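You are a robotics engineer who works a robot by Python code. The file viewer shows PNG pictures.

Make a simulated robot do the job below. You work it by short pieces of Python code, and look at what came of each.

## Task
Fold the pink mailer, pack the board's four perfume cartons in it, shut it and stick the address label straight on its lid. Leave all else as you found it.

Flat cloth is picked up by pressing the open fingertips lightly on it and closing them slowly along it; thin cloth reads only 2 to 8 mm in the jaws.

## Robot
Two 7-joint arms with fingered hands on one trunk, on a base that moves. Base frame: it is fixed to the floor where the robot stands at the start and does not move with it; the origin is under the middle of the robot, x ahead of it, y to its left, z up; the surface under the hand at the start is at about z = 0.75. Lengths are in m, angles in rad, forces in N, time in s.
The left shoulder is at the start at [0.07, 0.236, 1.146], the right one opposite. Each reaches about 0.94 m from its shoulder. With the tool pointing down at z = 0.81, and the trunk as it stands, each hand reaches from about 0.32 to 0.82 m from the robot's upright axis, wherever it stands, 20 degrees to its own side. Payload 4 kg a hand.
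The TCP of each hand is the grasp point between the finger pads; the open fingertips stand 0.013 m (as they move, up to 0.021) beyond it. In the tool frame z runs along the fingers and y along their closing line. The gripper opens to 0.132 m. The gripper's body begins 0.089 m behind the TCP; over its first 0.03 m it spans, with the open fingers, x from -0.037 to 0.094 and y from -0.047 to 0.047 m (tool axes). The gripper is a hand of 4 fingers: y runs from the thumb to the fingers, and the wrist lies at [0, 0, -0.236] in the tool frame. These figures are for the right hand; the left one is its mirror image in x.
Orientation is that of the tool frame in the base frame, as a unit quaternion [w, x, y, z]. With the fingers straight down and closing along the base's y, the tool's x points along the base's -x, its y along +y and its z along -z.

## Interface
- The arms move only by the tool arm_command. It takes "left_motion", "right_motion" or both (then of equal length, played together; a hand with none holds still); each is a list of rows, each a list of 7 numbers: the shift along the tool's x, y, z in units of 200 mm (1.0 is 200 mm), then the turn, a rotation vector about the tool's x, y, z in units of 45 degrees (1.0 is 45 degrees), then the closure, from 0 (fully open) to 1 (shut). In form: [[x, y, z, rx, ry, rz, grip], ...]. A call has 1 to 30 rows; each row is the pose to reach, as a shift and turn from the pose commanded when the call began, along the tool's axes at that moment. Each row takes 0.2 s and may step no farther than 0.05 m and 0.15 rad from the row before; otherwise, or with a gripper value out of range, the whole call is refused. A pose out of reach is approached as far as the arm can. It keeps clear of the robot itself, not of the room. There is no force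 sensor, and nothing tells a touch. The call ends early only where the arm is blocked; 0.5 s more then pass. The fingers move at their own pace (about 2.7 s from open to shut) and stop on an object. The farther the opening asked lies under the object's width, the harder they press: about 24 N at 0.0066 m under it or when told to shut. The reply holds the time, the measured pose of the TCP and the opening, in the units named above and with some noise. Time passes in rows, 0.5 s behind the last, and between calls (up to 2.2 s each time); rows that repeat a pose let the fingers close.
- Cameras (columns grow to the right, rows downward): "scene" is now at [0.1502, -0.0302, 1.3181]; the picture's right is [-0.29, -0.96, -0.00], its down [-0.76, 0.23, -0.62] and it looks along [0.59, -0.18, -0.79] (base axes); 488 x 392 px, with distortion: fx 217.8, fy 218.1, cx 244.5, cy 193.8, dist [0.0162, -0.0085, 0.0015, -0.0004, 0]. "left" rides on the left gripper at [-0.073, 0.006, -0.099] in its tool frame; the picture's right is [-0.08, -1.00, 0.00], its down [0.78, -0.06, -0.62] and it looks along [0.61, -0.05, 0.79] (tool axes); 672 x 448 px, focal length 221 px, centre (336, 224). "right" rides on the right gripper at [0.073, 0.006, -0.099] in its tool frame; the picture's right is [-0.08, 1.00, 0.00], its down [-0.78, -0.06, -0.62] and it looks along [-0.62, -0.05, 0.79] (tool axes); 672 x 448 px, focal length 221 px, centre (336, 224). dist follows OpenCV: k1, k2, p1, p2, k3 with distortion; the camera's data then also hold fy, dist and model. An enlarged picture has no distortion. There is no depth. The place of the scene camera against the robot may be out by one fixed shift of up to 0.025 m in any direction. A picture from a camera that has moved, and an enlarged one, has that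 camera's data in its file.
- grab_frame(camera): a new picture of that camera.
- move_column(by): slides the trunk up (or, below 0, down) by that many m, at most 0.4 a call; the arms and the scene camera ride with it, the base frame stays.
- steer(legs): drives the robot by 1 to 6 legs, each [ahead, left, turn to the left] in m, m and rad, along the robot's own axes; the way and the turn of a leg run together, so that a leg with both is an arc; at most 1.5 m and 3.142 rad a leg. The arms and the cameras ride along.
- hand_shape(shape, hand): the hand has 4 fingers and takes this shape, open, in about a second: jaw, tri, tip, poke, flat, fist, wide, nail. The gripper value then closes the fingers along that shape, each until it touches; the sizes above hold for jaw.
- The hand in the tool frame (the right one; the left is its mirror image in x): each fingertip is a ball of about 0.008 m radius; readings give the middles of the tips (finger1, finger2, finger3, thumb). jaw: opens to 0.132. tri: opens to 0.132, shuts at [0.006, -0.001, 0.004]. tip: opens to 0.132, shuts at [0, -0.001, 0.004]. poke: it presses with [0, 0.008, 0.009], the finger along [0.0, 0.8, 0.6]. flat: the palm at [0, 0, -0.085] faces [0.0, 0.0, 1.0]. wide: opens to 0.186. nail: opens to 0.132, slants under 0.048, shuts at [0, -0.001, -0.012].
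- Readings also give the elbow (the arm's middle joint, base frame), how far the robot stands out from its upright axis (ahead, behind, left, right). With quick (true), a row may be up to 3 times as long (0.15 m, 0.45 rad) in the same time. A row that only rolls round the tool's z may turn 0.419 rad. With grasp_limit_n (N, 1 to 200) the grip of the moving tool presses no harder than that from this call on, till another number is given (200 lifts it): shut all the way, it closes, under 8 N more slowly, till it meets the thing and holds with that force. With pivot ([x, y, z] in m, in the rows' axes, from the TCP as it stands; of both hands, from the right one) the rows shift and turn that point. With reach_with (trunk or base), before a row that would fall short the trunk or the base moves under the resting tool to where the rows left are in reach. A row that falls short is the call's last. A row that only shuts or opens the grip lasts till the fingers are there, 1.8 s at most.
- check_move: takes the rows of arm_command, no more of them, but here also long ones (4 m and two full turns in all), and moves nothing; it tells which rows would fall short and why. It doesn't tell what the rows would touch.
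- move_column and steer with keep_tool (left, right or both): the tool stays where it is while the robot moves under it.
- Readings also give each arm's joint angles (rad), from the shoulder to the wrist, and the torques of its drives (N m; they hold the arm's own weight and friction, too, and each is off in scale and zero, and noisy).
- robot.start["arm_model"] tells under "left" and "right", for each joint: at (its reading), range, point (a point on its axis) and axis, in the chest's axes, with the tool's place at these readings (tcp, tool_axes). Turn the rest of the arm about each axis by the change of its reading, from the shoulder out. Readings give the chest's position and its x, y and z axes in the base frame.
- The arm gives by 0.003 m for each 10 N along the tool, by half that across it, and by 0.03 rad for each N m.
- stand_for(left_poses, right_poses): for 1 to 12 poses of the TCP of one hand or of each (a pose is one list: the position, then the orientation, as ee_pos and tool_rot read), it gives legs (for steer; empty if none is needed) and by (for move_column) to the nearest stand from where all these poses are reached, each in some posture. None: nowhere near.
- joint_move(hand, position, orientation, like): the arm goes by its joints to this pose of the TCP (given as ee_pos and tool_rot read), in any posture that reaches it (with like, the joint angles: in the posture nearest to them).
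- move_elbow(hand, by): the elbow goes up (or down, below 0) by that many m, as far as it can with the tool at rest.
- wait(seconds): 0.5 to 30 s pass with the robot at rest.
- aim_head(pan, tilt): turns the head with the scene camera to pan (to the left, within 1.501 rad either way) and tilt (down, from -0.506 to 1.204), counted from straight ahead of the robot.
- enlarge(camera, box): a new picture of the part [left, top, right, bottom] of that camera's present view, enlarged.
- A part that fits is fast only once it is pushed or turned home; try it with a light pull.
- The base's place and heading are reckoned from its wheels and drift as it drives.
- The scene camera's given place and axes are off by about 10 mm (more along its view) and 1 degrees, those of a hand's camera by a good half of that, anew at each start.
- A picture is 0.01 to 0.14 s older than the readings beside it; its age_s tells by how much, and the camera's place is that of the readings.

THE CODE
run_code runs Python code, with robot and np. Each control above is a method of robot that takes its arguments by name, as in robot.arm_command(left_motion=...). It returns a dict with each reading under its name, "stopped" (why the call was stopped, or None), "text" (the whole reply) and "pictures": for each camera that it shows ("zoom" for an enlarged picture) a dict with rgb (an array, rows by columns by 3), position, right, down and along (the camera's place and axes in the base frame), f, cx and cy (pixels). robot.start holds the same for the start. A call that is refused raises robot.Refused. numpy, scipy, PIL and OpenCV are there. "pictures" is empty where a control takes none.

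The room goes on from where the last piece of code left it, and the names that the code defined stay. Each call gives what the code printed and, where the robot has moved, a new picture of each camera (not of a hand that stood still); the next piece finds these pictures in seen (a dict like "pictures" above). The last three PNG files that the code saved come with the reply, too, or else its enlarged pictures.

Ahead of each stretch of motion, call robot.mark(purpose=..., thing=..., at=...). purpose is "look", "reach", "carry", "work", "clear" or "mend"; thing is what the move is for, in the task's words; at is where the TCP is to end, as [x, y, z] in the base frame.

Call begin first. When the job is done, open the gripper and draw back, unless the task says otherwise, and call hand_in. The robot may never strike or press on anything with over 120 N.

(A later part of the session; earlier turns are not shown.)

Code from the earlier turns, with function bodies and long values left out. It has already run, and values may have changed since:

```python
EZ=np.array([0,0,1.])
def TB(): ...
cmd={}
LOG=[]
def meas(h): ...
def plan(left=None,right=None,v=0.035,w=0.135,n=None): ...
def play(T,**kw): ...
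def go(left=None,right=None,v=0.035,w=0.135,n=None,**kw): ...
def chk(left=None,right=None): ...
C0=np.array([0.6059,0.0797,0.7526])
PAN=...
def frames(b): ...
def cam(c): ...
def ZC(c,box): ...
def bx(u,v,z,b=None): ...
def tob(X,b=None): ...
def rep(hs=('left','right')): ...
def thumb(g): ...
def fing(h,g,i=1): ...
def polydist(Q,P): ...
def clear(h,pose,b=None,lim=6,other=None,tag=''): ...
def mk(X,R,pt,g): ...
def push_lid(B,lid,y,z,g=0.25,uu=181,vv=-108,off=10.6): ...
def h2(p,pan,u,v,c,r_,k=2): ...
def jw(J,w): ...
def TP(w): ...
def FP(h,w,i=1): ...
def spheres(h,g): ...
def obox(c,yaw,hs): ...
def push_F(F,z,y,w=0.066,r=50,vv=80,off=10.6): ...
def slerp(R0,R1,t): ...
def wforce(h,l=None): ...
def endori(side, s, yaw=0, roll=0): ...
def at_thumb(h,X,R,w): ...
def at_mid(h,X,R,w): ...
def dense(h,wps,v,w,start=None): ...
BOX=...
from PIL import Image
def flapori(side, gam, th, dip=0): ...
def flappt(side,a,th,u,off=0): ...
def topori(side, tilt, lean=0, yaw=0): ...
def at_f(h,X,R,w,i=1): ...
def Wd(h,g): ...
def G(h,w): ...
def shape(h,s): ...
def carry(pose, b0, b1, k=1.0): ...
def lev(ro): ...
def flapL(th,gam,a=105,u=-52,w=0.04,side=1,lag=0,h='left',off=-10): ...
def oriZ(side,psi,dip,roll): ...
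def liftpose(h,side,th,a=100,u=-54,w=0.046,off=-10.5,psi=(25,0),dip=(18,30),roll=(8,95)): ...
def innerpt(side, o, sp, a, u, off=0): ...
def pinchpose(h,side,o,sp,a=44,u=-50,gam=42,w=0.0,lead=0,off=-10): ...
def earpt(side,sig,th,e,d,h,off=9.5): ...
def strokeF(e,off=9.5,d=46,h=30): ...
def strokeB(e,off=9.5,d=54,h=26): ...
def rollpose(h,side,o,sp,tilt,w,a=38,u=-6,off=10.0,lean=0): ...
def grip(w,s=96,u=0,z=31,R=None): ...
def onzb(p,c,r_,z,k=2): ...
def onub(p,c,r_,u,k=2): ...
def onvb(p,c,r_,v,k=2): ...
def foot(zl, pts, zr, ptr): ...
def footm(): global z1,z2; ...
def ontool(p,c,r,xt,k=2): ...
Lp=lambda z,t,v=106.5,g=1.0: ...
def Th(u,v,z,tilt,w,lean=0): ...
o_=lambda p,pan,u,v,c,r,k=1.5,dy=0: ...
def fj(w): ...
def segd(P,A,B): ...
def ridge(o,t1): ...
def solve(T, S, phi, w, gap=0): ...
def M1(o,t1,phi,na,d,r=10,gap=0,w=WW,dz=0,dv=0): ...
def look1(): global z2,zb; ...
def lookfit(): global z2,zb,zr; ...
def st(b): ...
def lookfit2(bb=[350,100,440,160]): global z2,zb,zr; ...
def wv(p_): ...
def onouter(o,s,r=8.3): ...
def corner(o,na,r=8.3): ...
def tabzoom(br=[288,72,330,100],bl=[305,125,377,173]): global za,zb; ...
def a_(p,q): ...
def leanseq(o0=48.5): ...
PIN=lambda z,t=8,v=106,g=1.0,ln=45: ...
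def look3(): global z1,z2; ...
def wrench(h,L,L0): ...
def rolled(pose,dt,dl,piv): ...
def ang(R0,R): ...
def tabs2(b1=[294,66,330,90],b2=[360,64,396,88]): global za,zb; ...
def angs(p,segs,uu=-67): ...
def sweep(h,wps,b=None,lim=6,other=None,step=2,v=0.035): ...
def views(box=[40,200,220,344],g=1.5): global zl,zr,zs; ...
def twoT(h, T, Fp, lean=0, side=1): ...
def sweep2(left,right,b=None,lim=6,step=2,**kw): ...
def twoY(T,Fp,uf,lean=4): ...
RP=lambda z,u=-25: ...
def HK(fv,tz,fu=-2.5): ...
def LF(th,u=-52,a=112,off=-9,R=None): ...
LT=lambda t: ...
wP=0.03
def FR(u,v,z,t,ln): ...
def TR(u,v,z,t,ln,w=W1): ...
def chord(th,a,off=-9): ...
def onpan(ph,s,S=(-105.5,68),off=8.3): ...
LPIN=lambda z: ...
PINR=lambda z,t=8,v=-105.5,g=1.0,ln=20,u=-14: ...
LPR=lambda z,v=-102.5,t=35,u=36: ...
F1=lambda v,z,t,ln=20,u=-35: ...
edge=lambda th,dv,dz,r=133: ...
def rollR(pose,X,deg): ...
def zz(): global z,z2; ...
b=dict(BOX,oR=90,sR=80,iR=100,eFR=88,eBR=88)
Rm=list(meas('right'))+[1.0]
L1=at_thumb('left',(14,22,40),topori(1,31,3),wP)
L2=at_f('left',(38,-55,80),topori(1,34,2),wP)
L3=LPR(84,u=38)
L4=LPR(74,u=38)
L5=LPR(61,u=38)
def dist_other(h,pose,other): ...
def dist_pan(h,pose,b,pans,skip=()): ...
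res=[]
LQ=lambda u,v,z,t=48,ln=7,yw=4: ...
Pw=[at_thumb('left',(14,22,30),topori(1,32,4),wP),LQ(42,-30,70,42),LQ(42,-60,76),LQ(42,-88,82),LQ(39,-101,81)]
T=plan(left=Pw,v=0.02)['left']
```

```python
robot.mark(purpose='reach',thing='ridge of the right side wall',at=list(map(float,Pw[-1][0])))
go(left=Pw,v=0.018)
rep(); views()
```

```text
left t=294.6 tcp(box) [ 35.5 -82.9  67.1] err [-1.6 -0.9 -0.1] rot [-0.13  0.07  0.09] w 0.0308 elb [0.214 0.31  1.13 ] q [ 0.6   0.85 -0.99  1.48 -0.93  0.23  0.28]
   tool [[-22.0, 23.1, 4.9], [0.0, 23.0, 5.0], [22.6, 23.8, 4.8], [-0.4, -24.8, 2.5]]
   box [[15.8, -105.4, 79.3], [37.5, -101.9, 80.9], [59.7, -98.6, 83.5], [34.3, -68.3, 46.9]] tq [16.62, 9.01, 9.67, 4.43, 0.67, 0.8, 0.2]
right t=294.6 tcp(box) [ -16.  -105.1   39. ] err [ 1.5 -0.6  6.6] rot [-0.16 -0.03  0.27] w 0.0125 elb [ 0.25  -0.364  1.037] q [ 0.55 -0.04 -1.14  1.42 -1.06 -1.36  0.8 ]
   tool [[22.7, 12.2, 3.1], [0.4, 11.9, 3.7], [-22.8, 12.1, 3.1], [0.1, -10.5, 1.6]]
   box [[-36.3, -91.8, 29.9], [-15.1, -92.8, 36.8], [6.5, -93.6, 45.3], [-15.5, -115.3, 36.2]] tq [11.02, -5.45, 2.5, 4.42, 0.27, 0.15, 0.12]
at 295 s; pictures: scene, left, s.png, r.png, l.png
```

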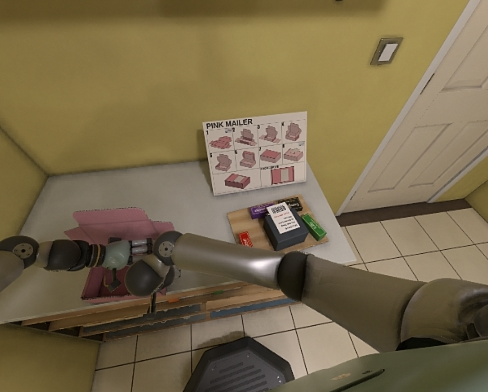

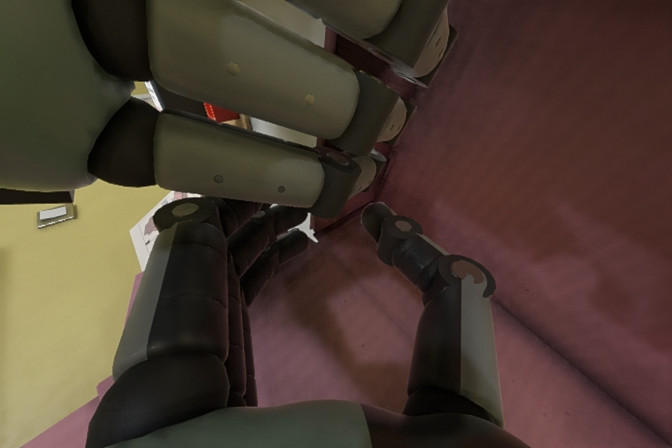

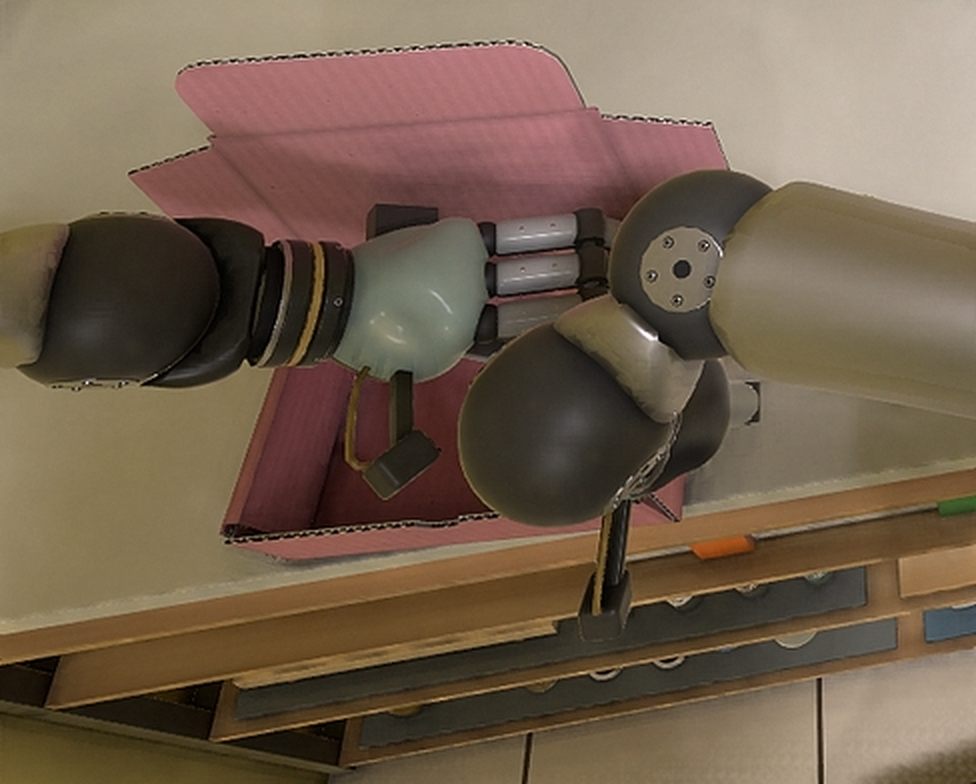

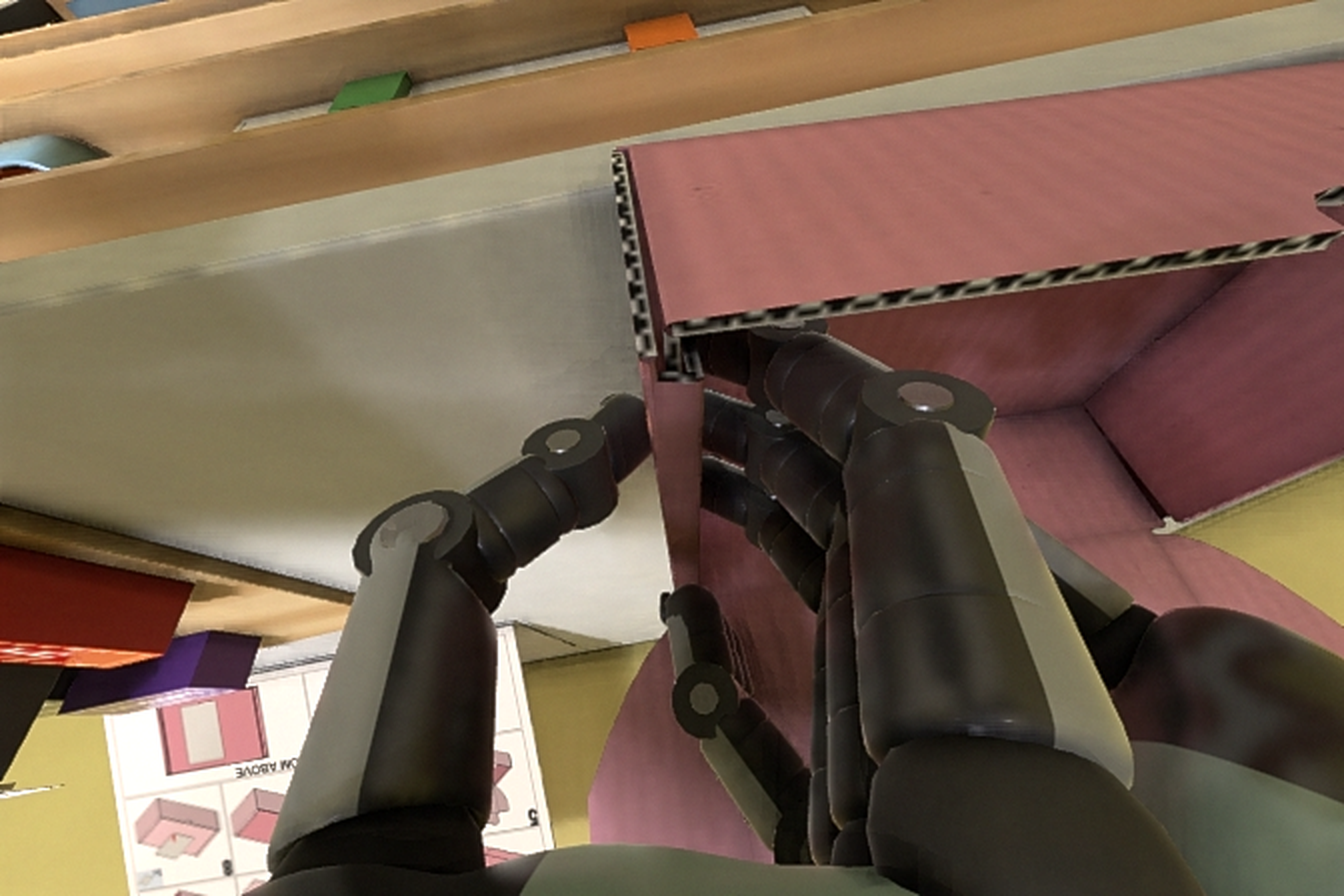

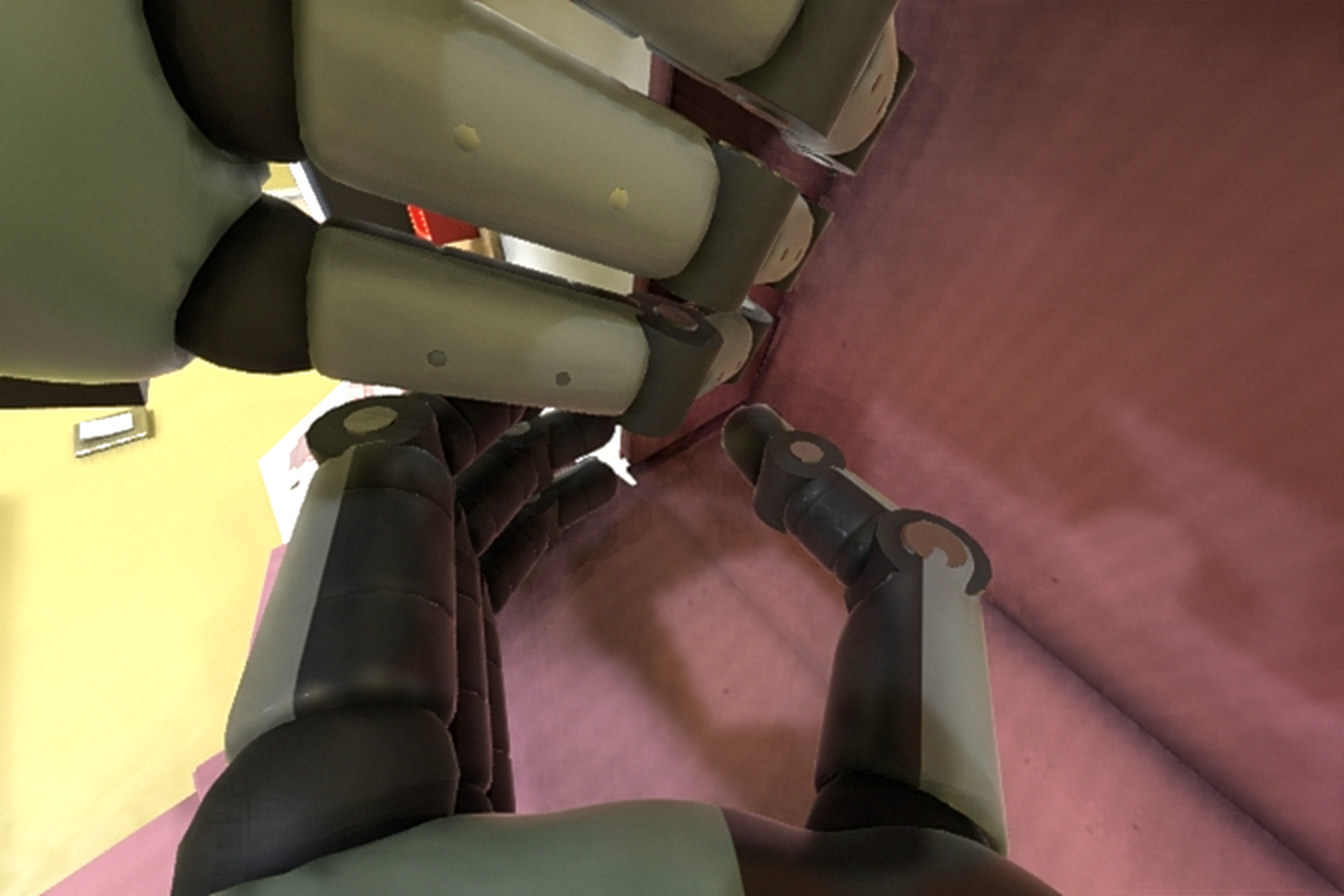

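```python
z=ZC('right',[270,255,420,355]); Image.fromarray(np.clip(z['rgb']*2.6,0,255).astype(np.uint8)).resize((1344,896),Image.LANCZOS).save('z.png')
z2=ZC('left',[300,130,450,230]); Image.fromarray(np.clip(z2['rgb']*3.0,0,255).astype(np.uint8)).resize((1344,896),Image.LANCZOS).save('z2.png')
```

```text
at 295 s; pictures: z.png, z2.png
```

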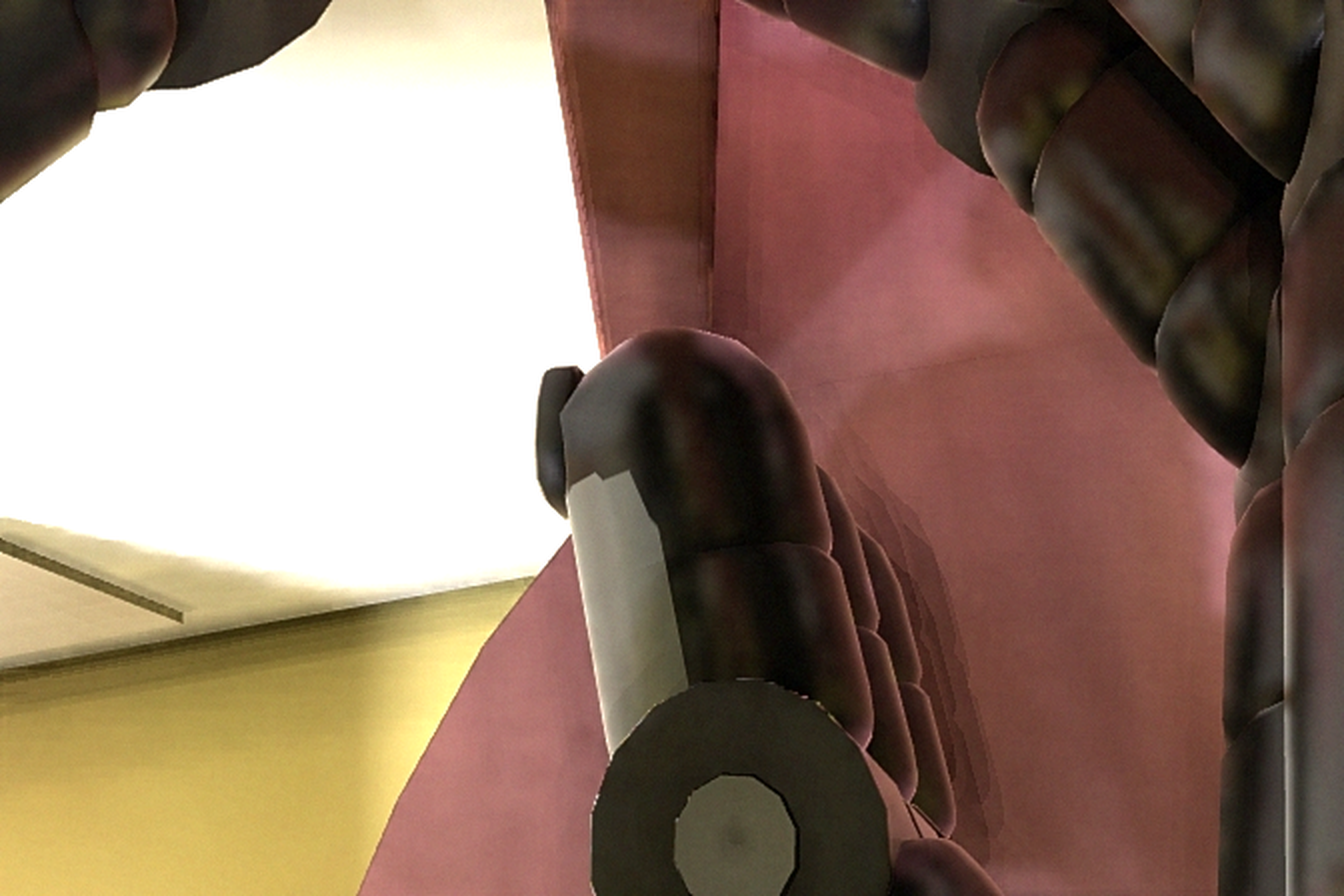

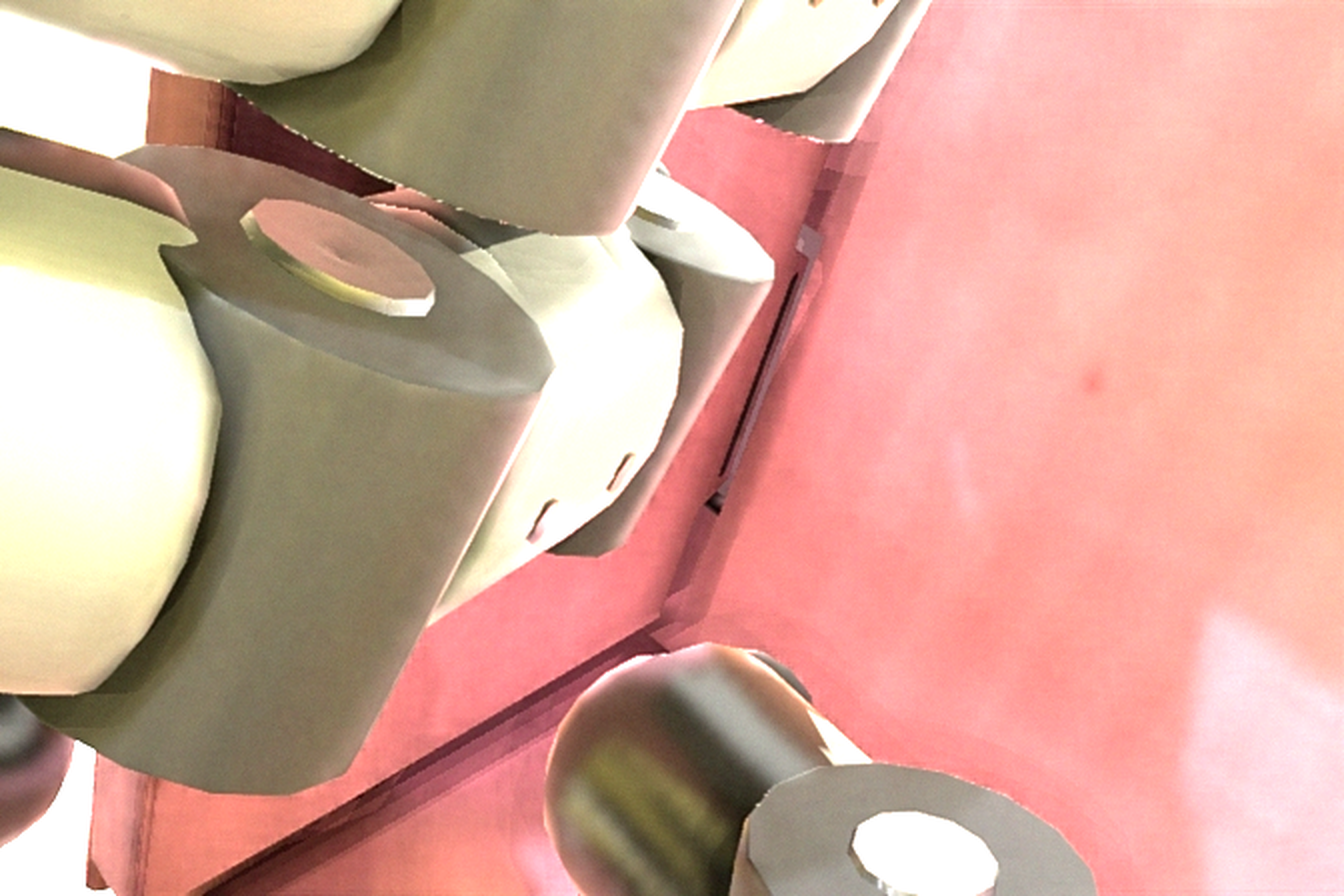

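```python
Lref=LOG[-1]
Pw=[LQ(39,-97.5,76),LQ(39,-96.5,61)]
robot.mark(purpose='work',thing='tabs of the right side wall',at=list(map(float,Pw[-1][0])))
go(left=Pw,v=0.005)
rep(); print(wrench('left',LOG[-1],Lref))
zr=cam('right'); Image.fromarray(np.clip(zr['rgb']*1.5,0,255).astype(np.uint8)).resize((1344,896),Image.LANCZOS).save('r.png')
z=ZC('right',[270,255,420,355]); Image.fromarray(np.clip(z['rgb']*2.6,0,255).astype(np.uint8)).resize((1344,896),Image.LANCZOS).save('z.png')
z2=ZC('left',[300,130,450,230]); Image.fromarray(np.clip(z2['rgb']*3.0,0,255).astype(np.uint8)).resize((1344,896),Image.LANCZOS).save('z2.png')
```

```text
left t=296.2 tcp(box) [ 35.5 -77.9  53.7] err [-1.5 -0.3  6.5] rot [-1.07  0.16 -0.04] w 0.0333 elb [0.22  0.305 1.128] q [ 0.61  0.83 -1.    1.4  -0.93  0.27  0.22]
   tool [[-21.9, 28.5, 6.0], [0.0, 27.1, 5.6], [22.6, 23.8, 4.8], [-0.4, -24.8, 2.5]]
   box [[16.4, -104.4, 69.7], [37.8, -99.7, 70.5], [59.7, -93.3, 70.3], [34.4, -63.6, 33.3]] tq [12.09, 8.29, 5.34, 1.65, 0.38, -1.89, 0.08]
right t=296.2 tcp(box) [ -16.  -106.6   38.3] err [ 1.4 -2.1  5.9] rot [-0.13 -0.16  0.15] w 0.0124 elb [ 0.253 -0.363  1.038] q [ 0.56 -0.03 -1.14  1.41 -1.05 -1.36  0.8 ]
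   tool [[23.1, 12.5, 4.8], [0.4, 11.9, 3.7], [-23.0, 10.8, 3.3], [0.1, -10.5, 1.6]]
   box [[-36.1, -92.8, 27.4], [-15.2, -94.4, 36.1], [6.7, -96.4, 44.4], [-15.6, -116.9, 35.5]] tq [10.22, -6.89, 2.76, 5.02, 0.25, 0.45, 0.08]
(array([-3.1,  3.2, 14. ]), array([-0.73, -0.04,  0.03]), array([-3.4,  2.3, 15.7]), array([ 0.68, -0.08, -0.03,  0.54, -0.1 , -0.24, -0.12]))
at 296 s; pictures: scene, left, r.png, z.png, z2.png
```

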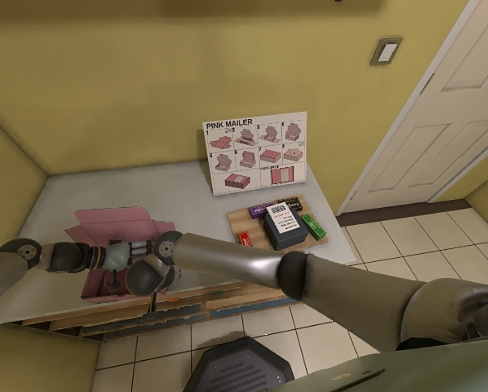

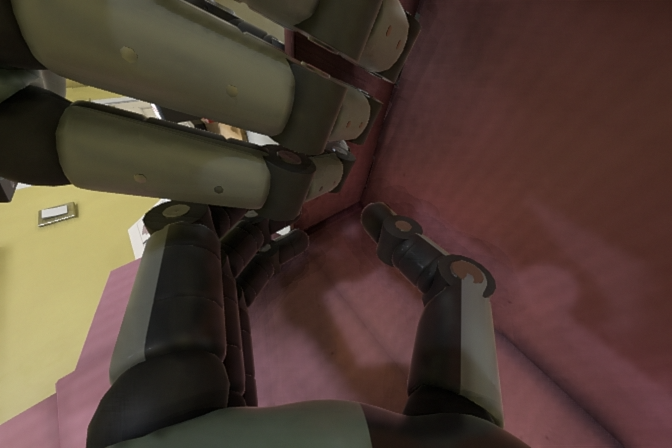

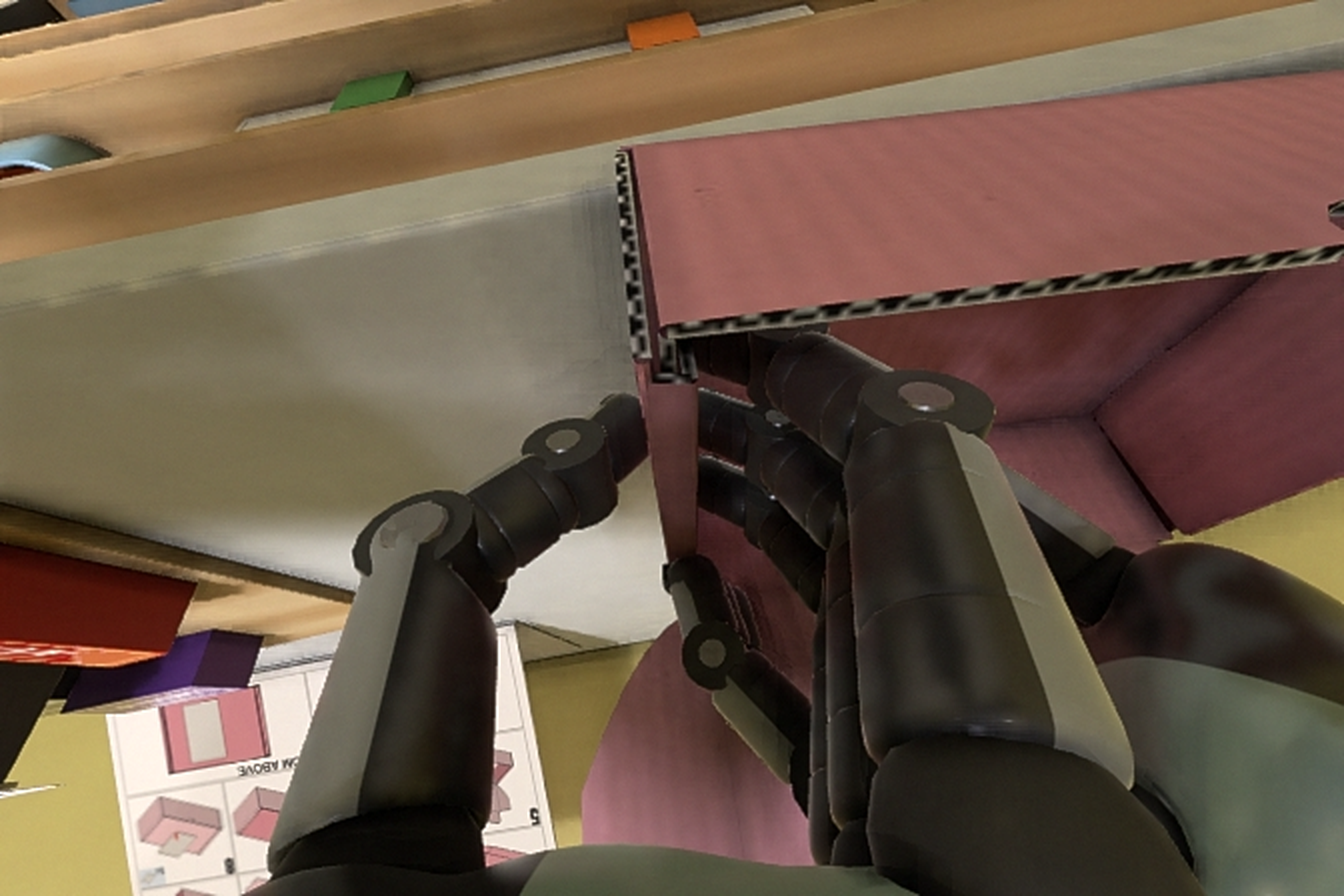

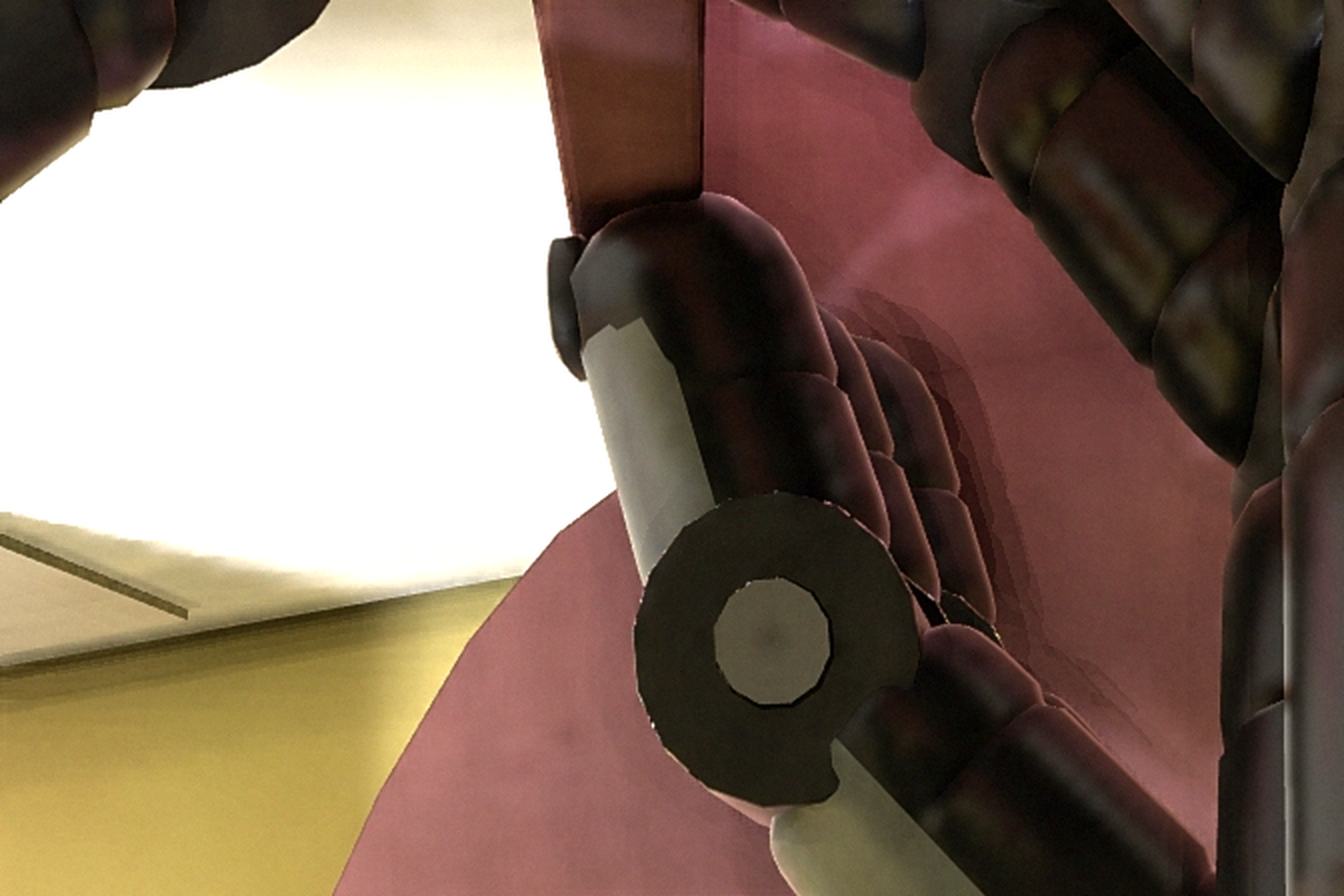

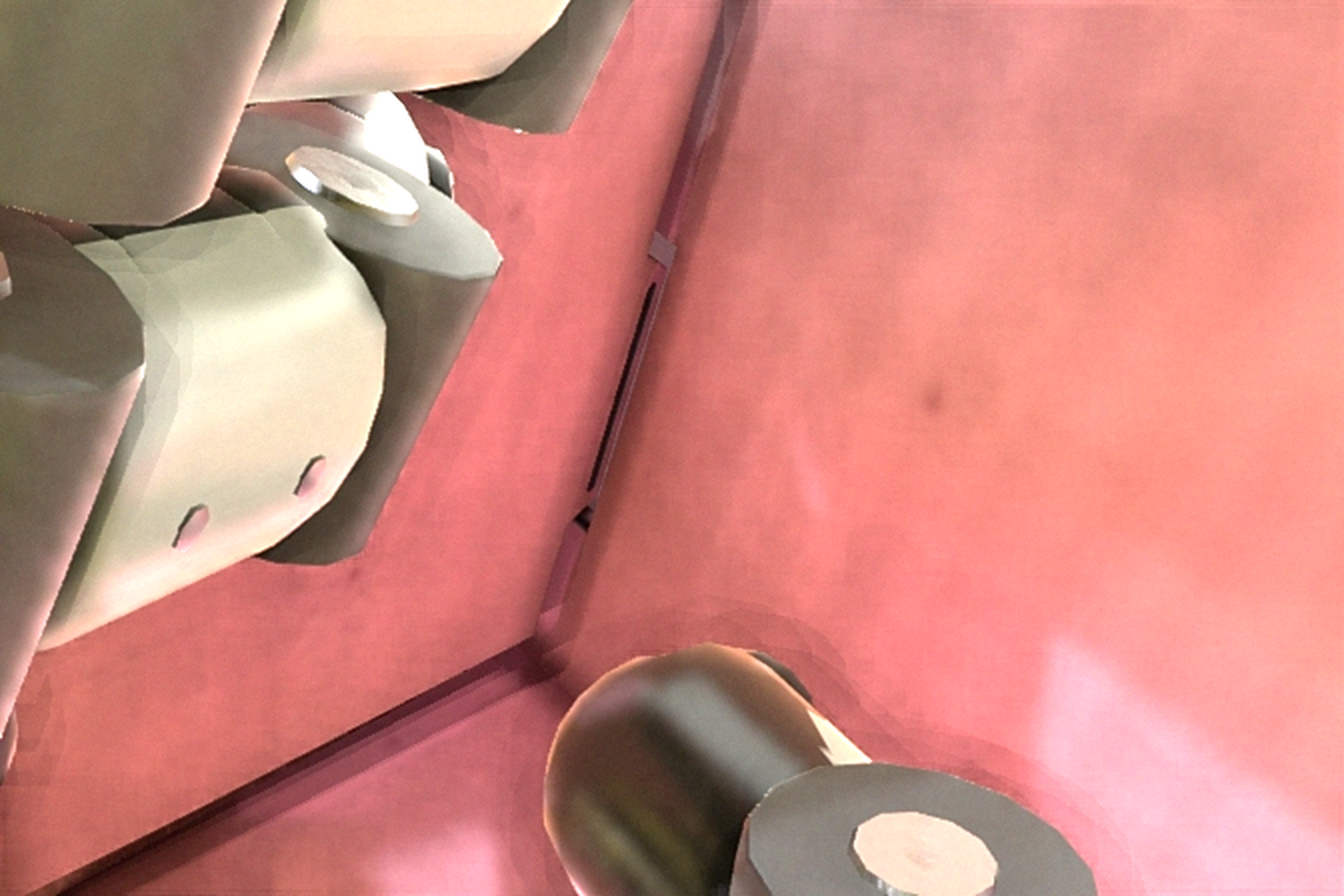

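```python
Pw=[LQ(39,-91,49)]
robot.mark(purpose='work',thing='tabs of the right side wall',at=list(map(float,Pw[-1][0])))
go(left=Pw,v=0.004)
def zz2():
    global zr,z,z2
    zr=cam('right'); Image.fromarray(np.clip(zr['rgb']*1.5,0,255).astype(np.uint8)).resize((1344,896),Image.LANCZOS).save('r.png')
    z=ZC('right',[285,140,390,210]); Image.fromarray(np.clip(z['rgb']*2.0,0,255).astype(np.uint8)).resize((1344,896),Image.LANCZOS).save('z.png')
    z2=ZC('left',[300,130,450,230]); Image.fromarray(np.clip(z2['rgb']*3.0,0,255).astype(np.uint8)).resize((1344,896),Image.LANCZOS).save('z2.png')
rep(); print(wrench('left',LOG[-1],Lref)); zz2()
```

```text
left t=297.7 tcp(box) [ 36.7 -72.8  50.8] err [-0.4 -0.8 15.6] rot [-2.8   0.02 -0.27] w 0.0333 elb [0.22  0.3   1.121] q [ 0.61  0.81 -1.01  1.35 -0.94  0.33  0.19]
   tool [[-23.1, 30.5, 6.2], [-0.7, 29.0, 6.2], [22.6, 23.8, 4.8], [-0.4, -24.8, 2.5]]
   box [[16.3, -100.4, 68.8], [38.3, -95.9, 69.3], [60.8, -87.9, 67.9], [35.7, -59.2, 30.0]] tq [6.58, 11.22, -0.38, -4.23, 0.17, -6.42, -0.04]
right t=297.7 tcp(box) [ -16.3 -106.1   37.4] err [ 1.1 -1.5  5. ] rot [-0.16 -0.15  0.27] w 0.0129 elb [ 0.253 -0.366  1.038] q [ 0.56 -0.03 -1.15  1.4  -1.05 -1.35  0.8 ]
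   tool [[22.9, 13.4, 4.1], [0.4, 11.9, 3.7], [-22.4, 11.3, 3.8], [-0.7, -8.4, 1.1]]
   box [[-36.5, -91.5, 27.4], [-15.5, -93.8, 35.2], [6.0, -95.2, 42.8], [-15.2, -114.3, 35.6]] tq [10.37, -7.46, 2.93, 5.64, 0.05, 0.3, 0.13]
(array([-7.8,  1.3, 33.5]), array([-1.41, -0.31,  0.38]), array([-7.4, -0.3, 36.6]), array([ 1.98, -0.01, -0.46,  1.06, -0.19, -0.47, -0.24]))
at 298 s; pictures: scene, left, r.png, z.png, z2.png
```

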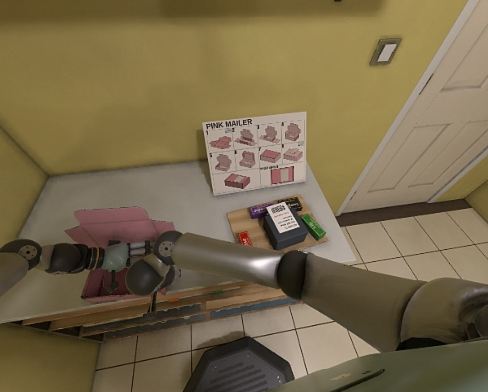

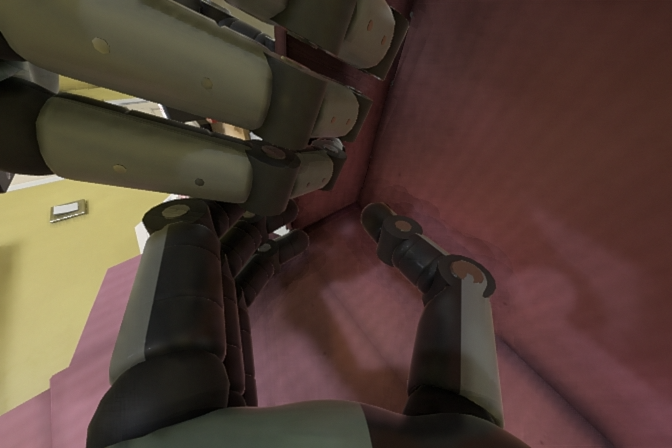

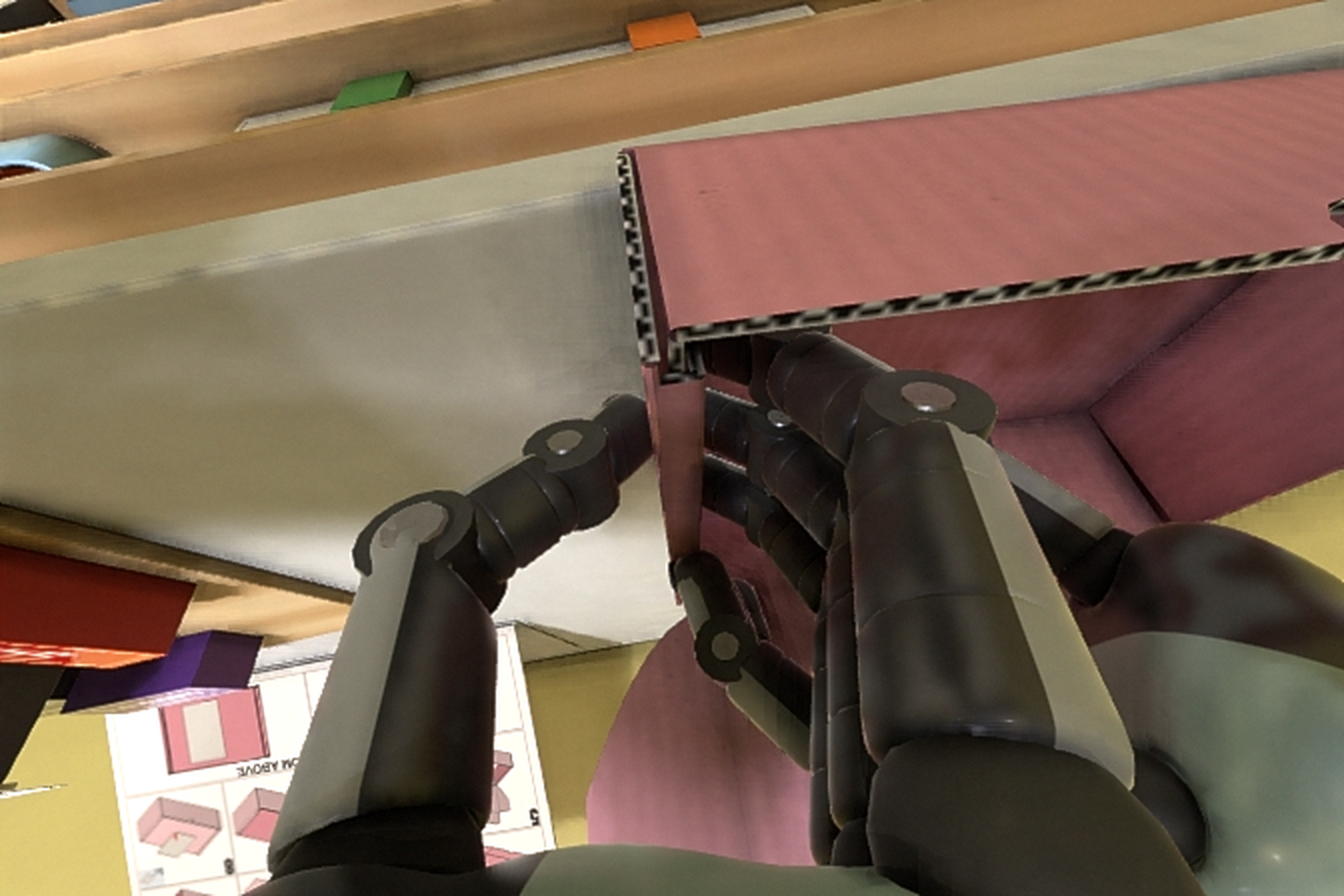

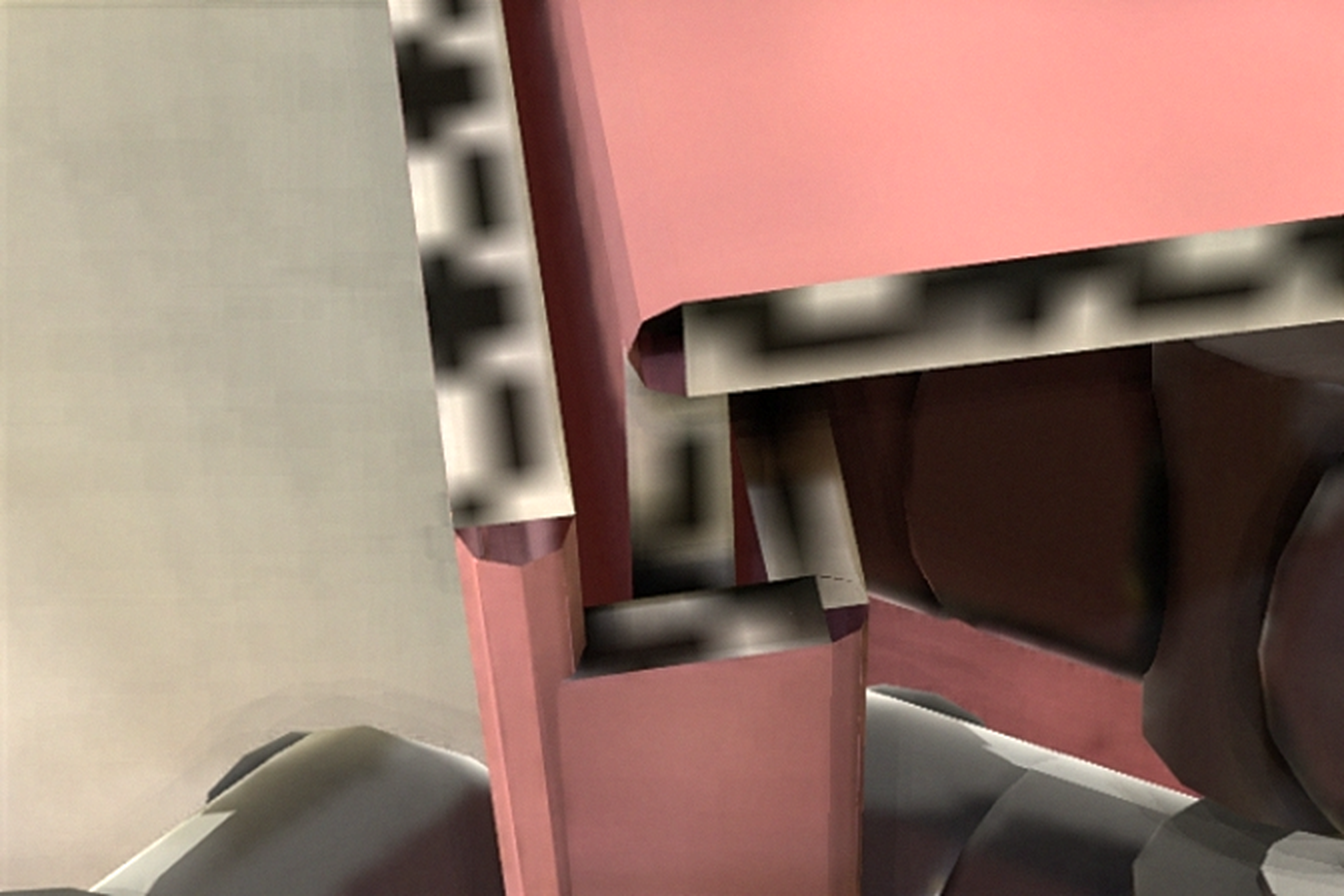

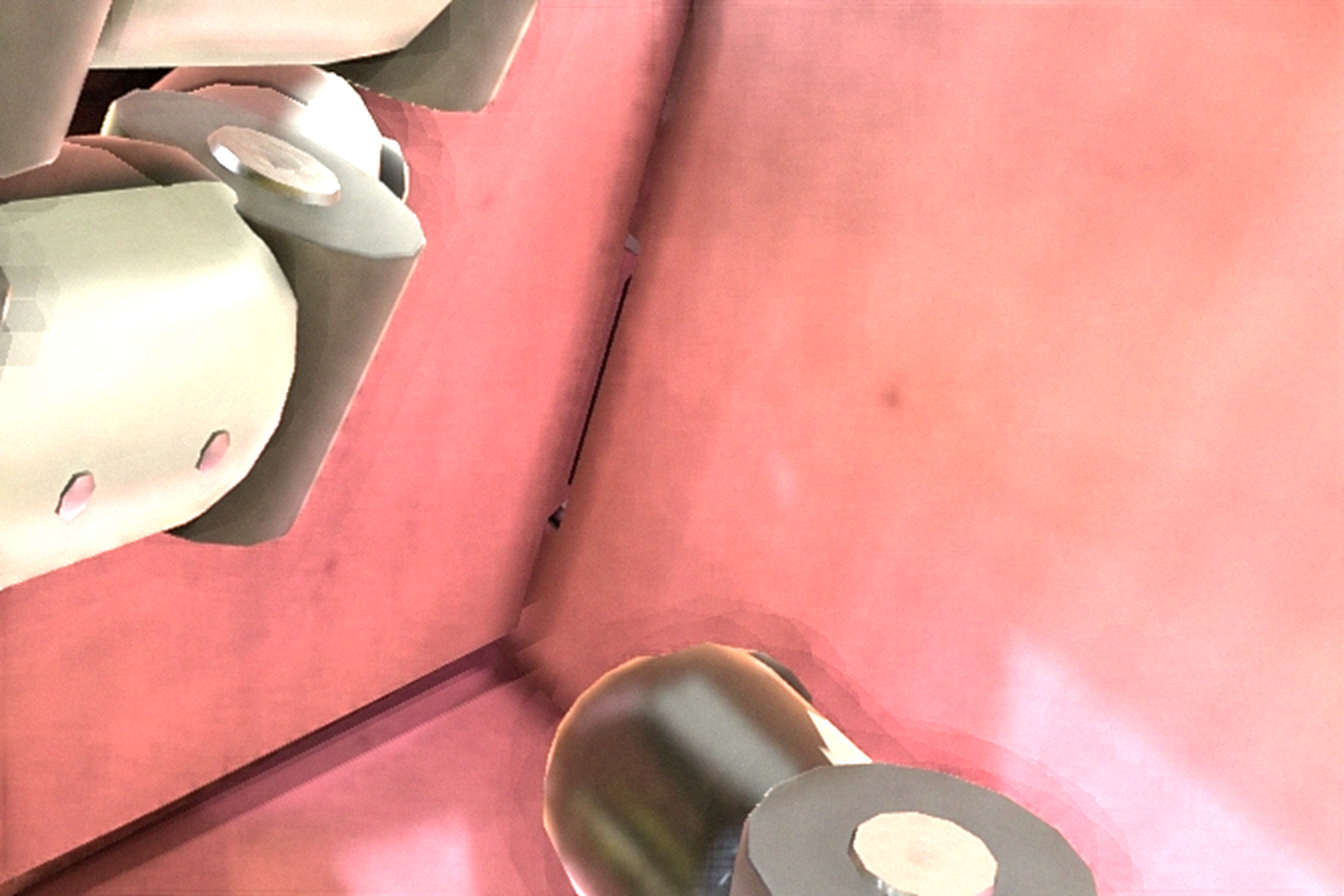

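```python
p0,R0_,_=cmd['right']
g_=G('right',0.032)
pa=(p0+EZ*0.005,R0_,g_); 
pb=mk(bx(-24,-110,112),topori(-1,12,20),[0,0,0.003],g_)
Lm=list(meas('left'))+[G('left',0.034)]
b=dict(BOX,oR=90,sR=90,iR=90,eFR=88,eBR=88)
for s in np.linspace(0,1,6):
    p=(pa[0]+(pb[0]-pa[0])*s,pa[1],g_); print(np.round(dist_other('right',p,Lm)[0],1),dist_other('right',p,Lm)[1:],dist_pan('right',p,b,['F','oR','iR']))
robot.mark(purpose='clear',thing='right side wall of the mailer',at=list(map(float,pa[0])))
play({'right':[(p0+EZ*0.003,R0_,g_),pa,pa]})
rep(); zz2()
```

```text
4.9 ('f3p', 'f1p') (np.float64(12.133002093829269), 'thT', 'oR')
0.5 ('f3m', 'f1p') (np.float64(11.049285509126442), 'f3T', 'iR')
-2.7 ('f3m', 'f1p') (np.float64(11.066140224283782), 'f2T', 'iR')
-5.5 ('f3m', 'f1p') (np.float64(13.415147285185341), 'f1T', 'iR')
-6.4 ('f3d', 'f1m') (np.float64(23.212269989638568), 'f1T', 'iR')
-0.3 ('f3T', 'f1m') (np.float64(36.34349537609933), 'f1T', 'iR')
left t=299.5 tcp(box) [ 36.7 -76.7  54.8] err [-0.6 -4.7 19.6] rot [-3.29 -0.14 -0.5 ] w 0.0307 elb [0.22  0.302 1.124] q [ 0.61  0.81 -1.01  1.35 -0.94  0.33  0.19]
   tool [[-23.2, 25.0, 6.0], [-0.1, 23.2, 5.2], [22.6, 23.8, 4.8], [-0.4, -24.8, 2.5]]
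   box [[15.8, -100.5, 68.8], [38.3, -95.2, 69.7], [60.6, -91.7, 72.1], [35.8, -63.2, 33.9]] tq [3.52, 15.39, -2.27, -7.72, -0.11, -8.66, -0.05]
right t=299.5 tcp(box) [ -16.7 -104.8   38.1] err [ 0.8 -0.3  0.7] rot [-0.02  0.21  0.08] w 0.0324 elb [ 0.252 -0.364  1.038] q [ 0.56 -0.04 -1.14  1.4  -1.05 -1.35  0.79]
   tool [[23.1, 24.1, 4.3], [-0.1, 23.6, 5.3], [-23.4, 22.4, 5.6], [0.1, -25.3, 2.6]]
   box [[-37.0, -79.5, 29.3], [-14.9, -80.8, 36.0], [7.2, -82.9, 43.4], [-15.9, -129.6, 32.6]] tq [13.2, -7.19, 4.02, 7.2, 0.29, -0.12, -0.06]
at 300 s; pictures: scene, right, left, r.png, z.png, z2.png
```

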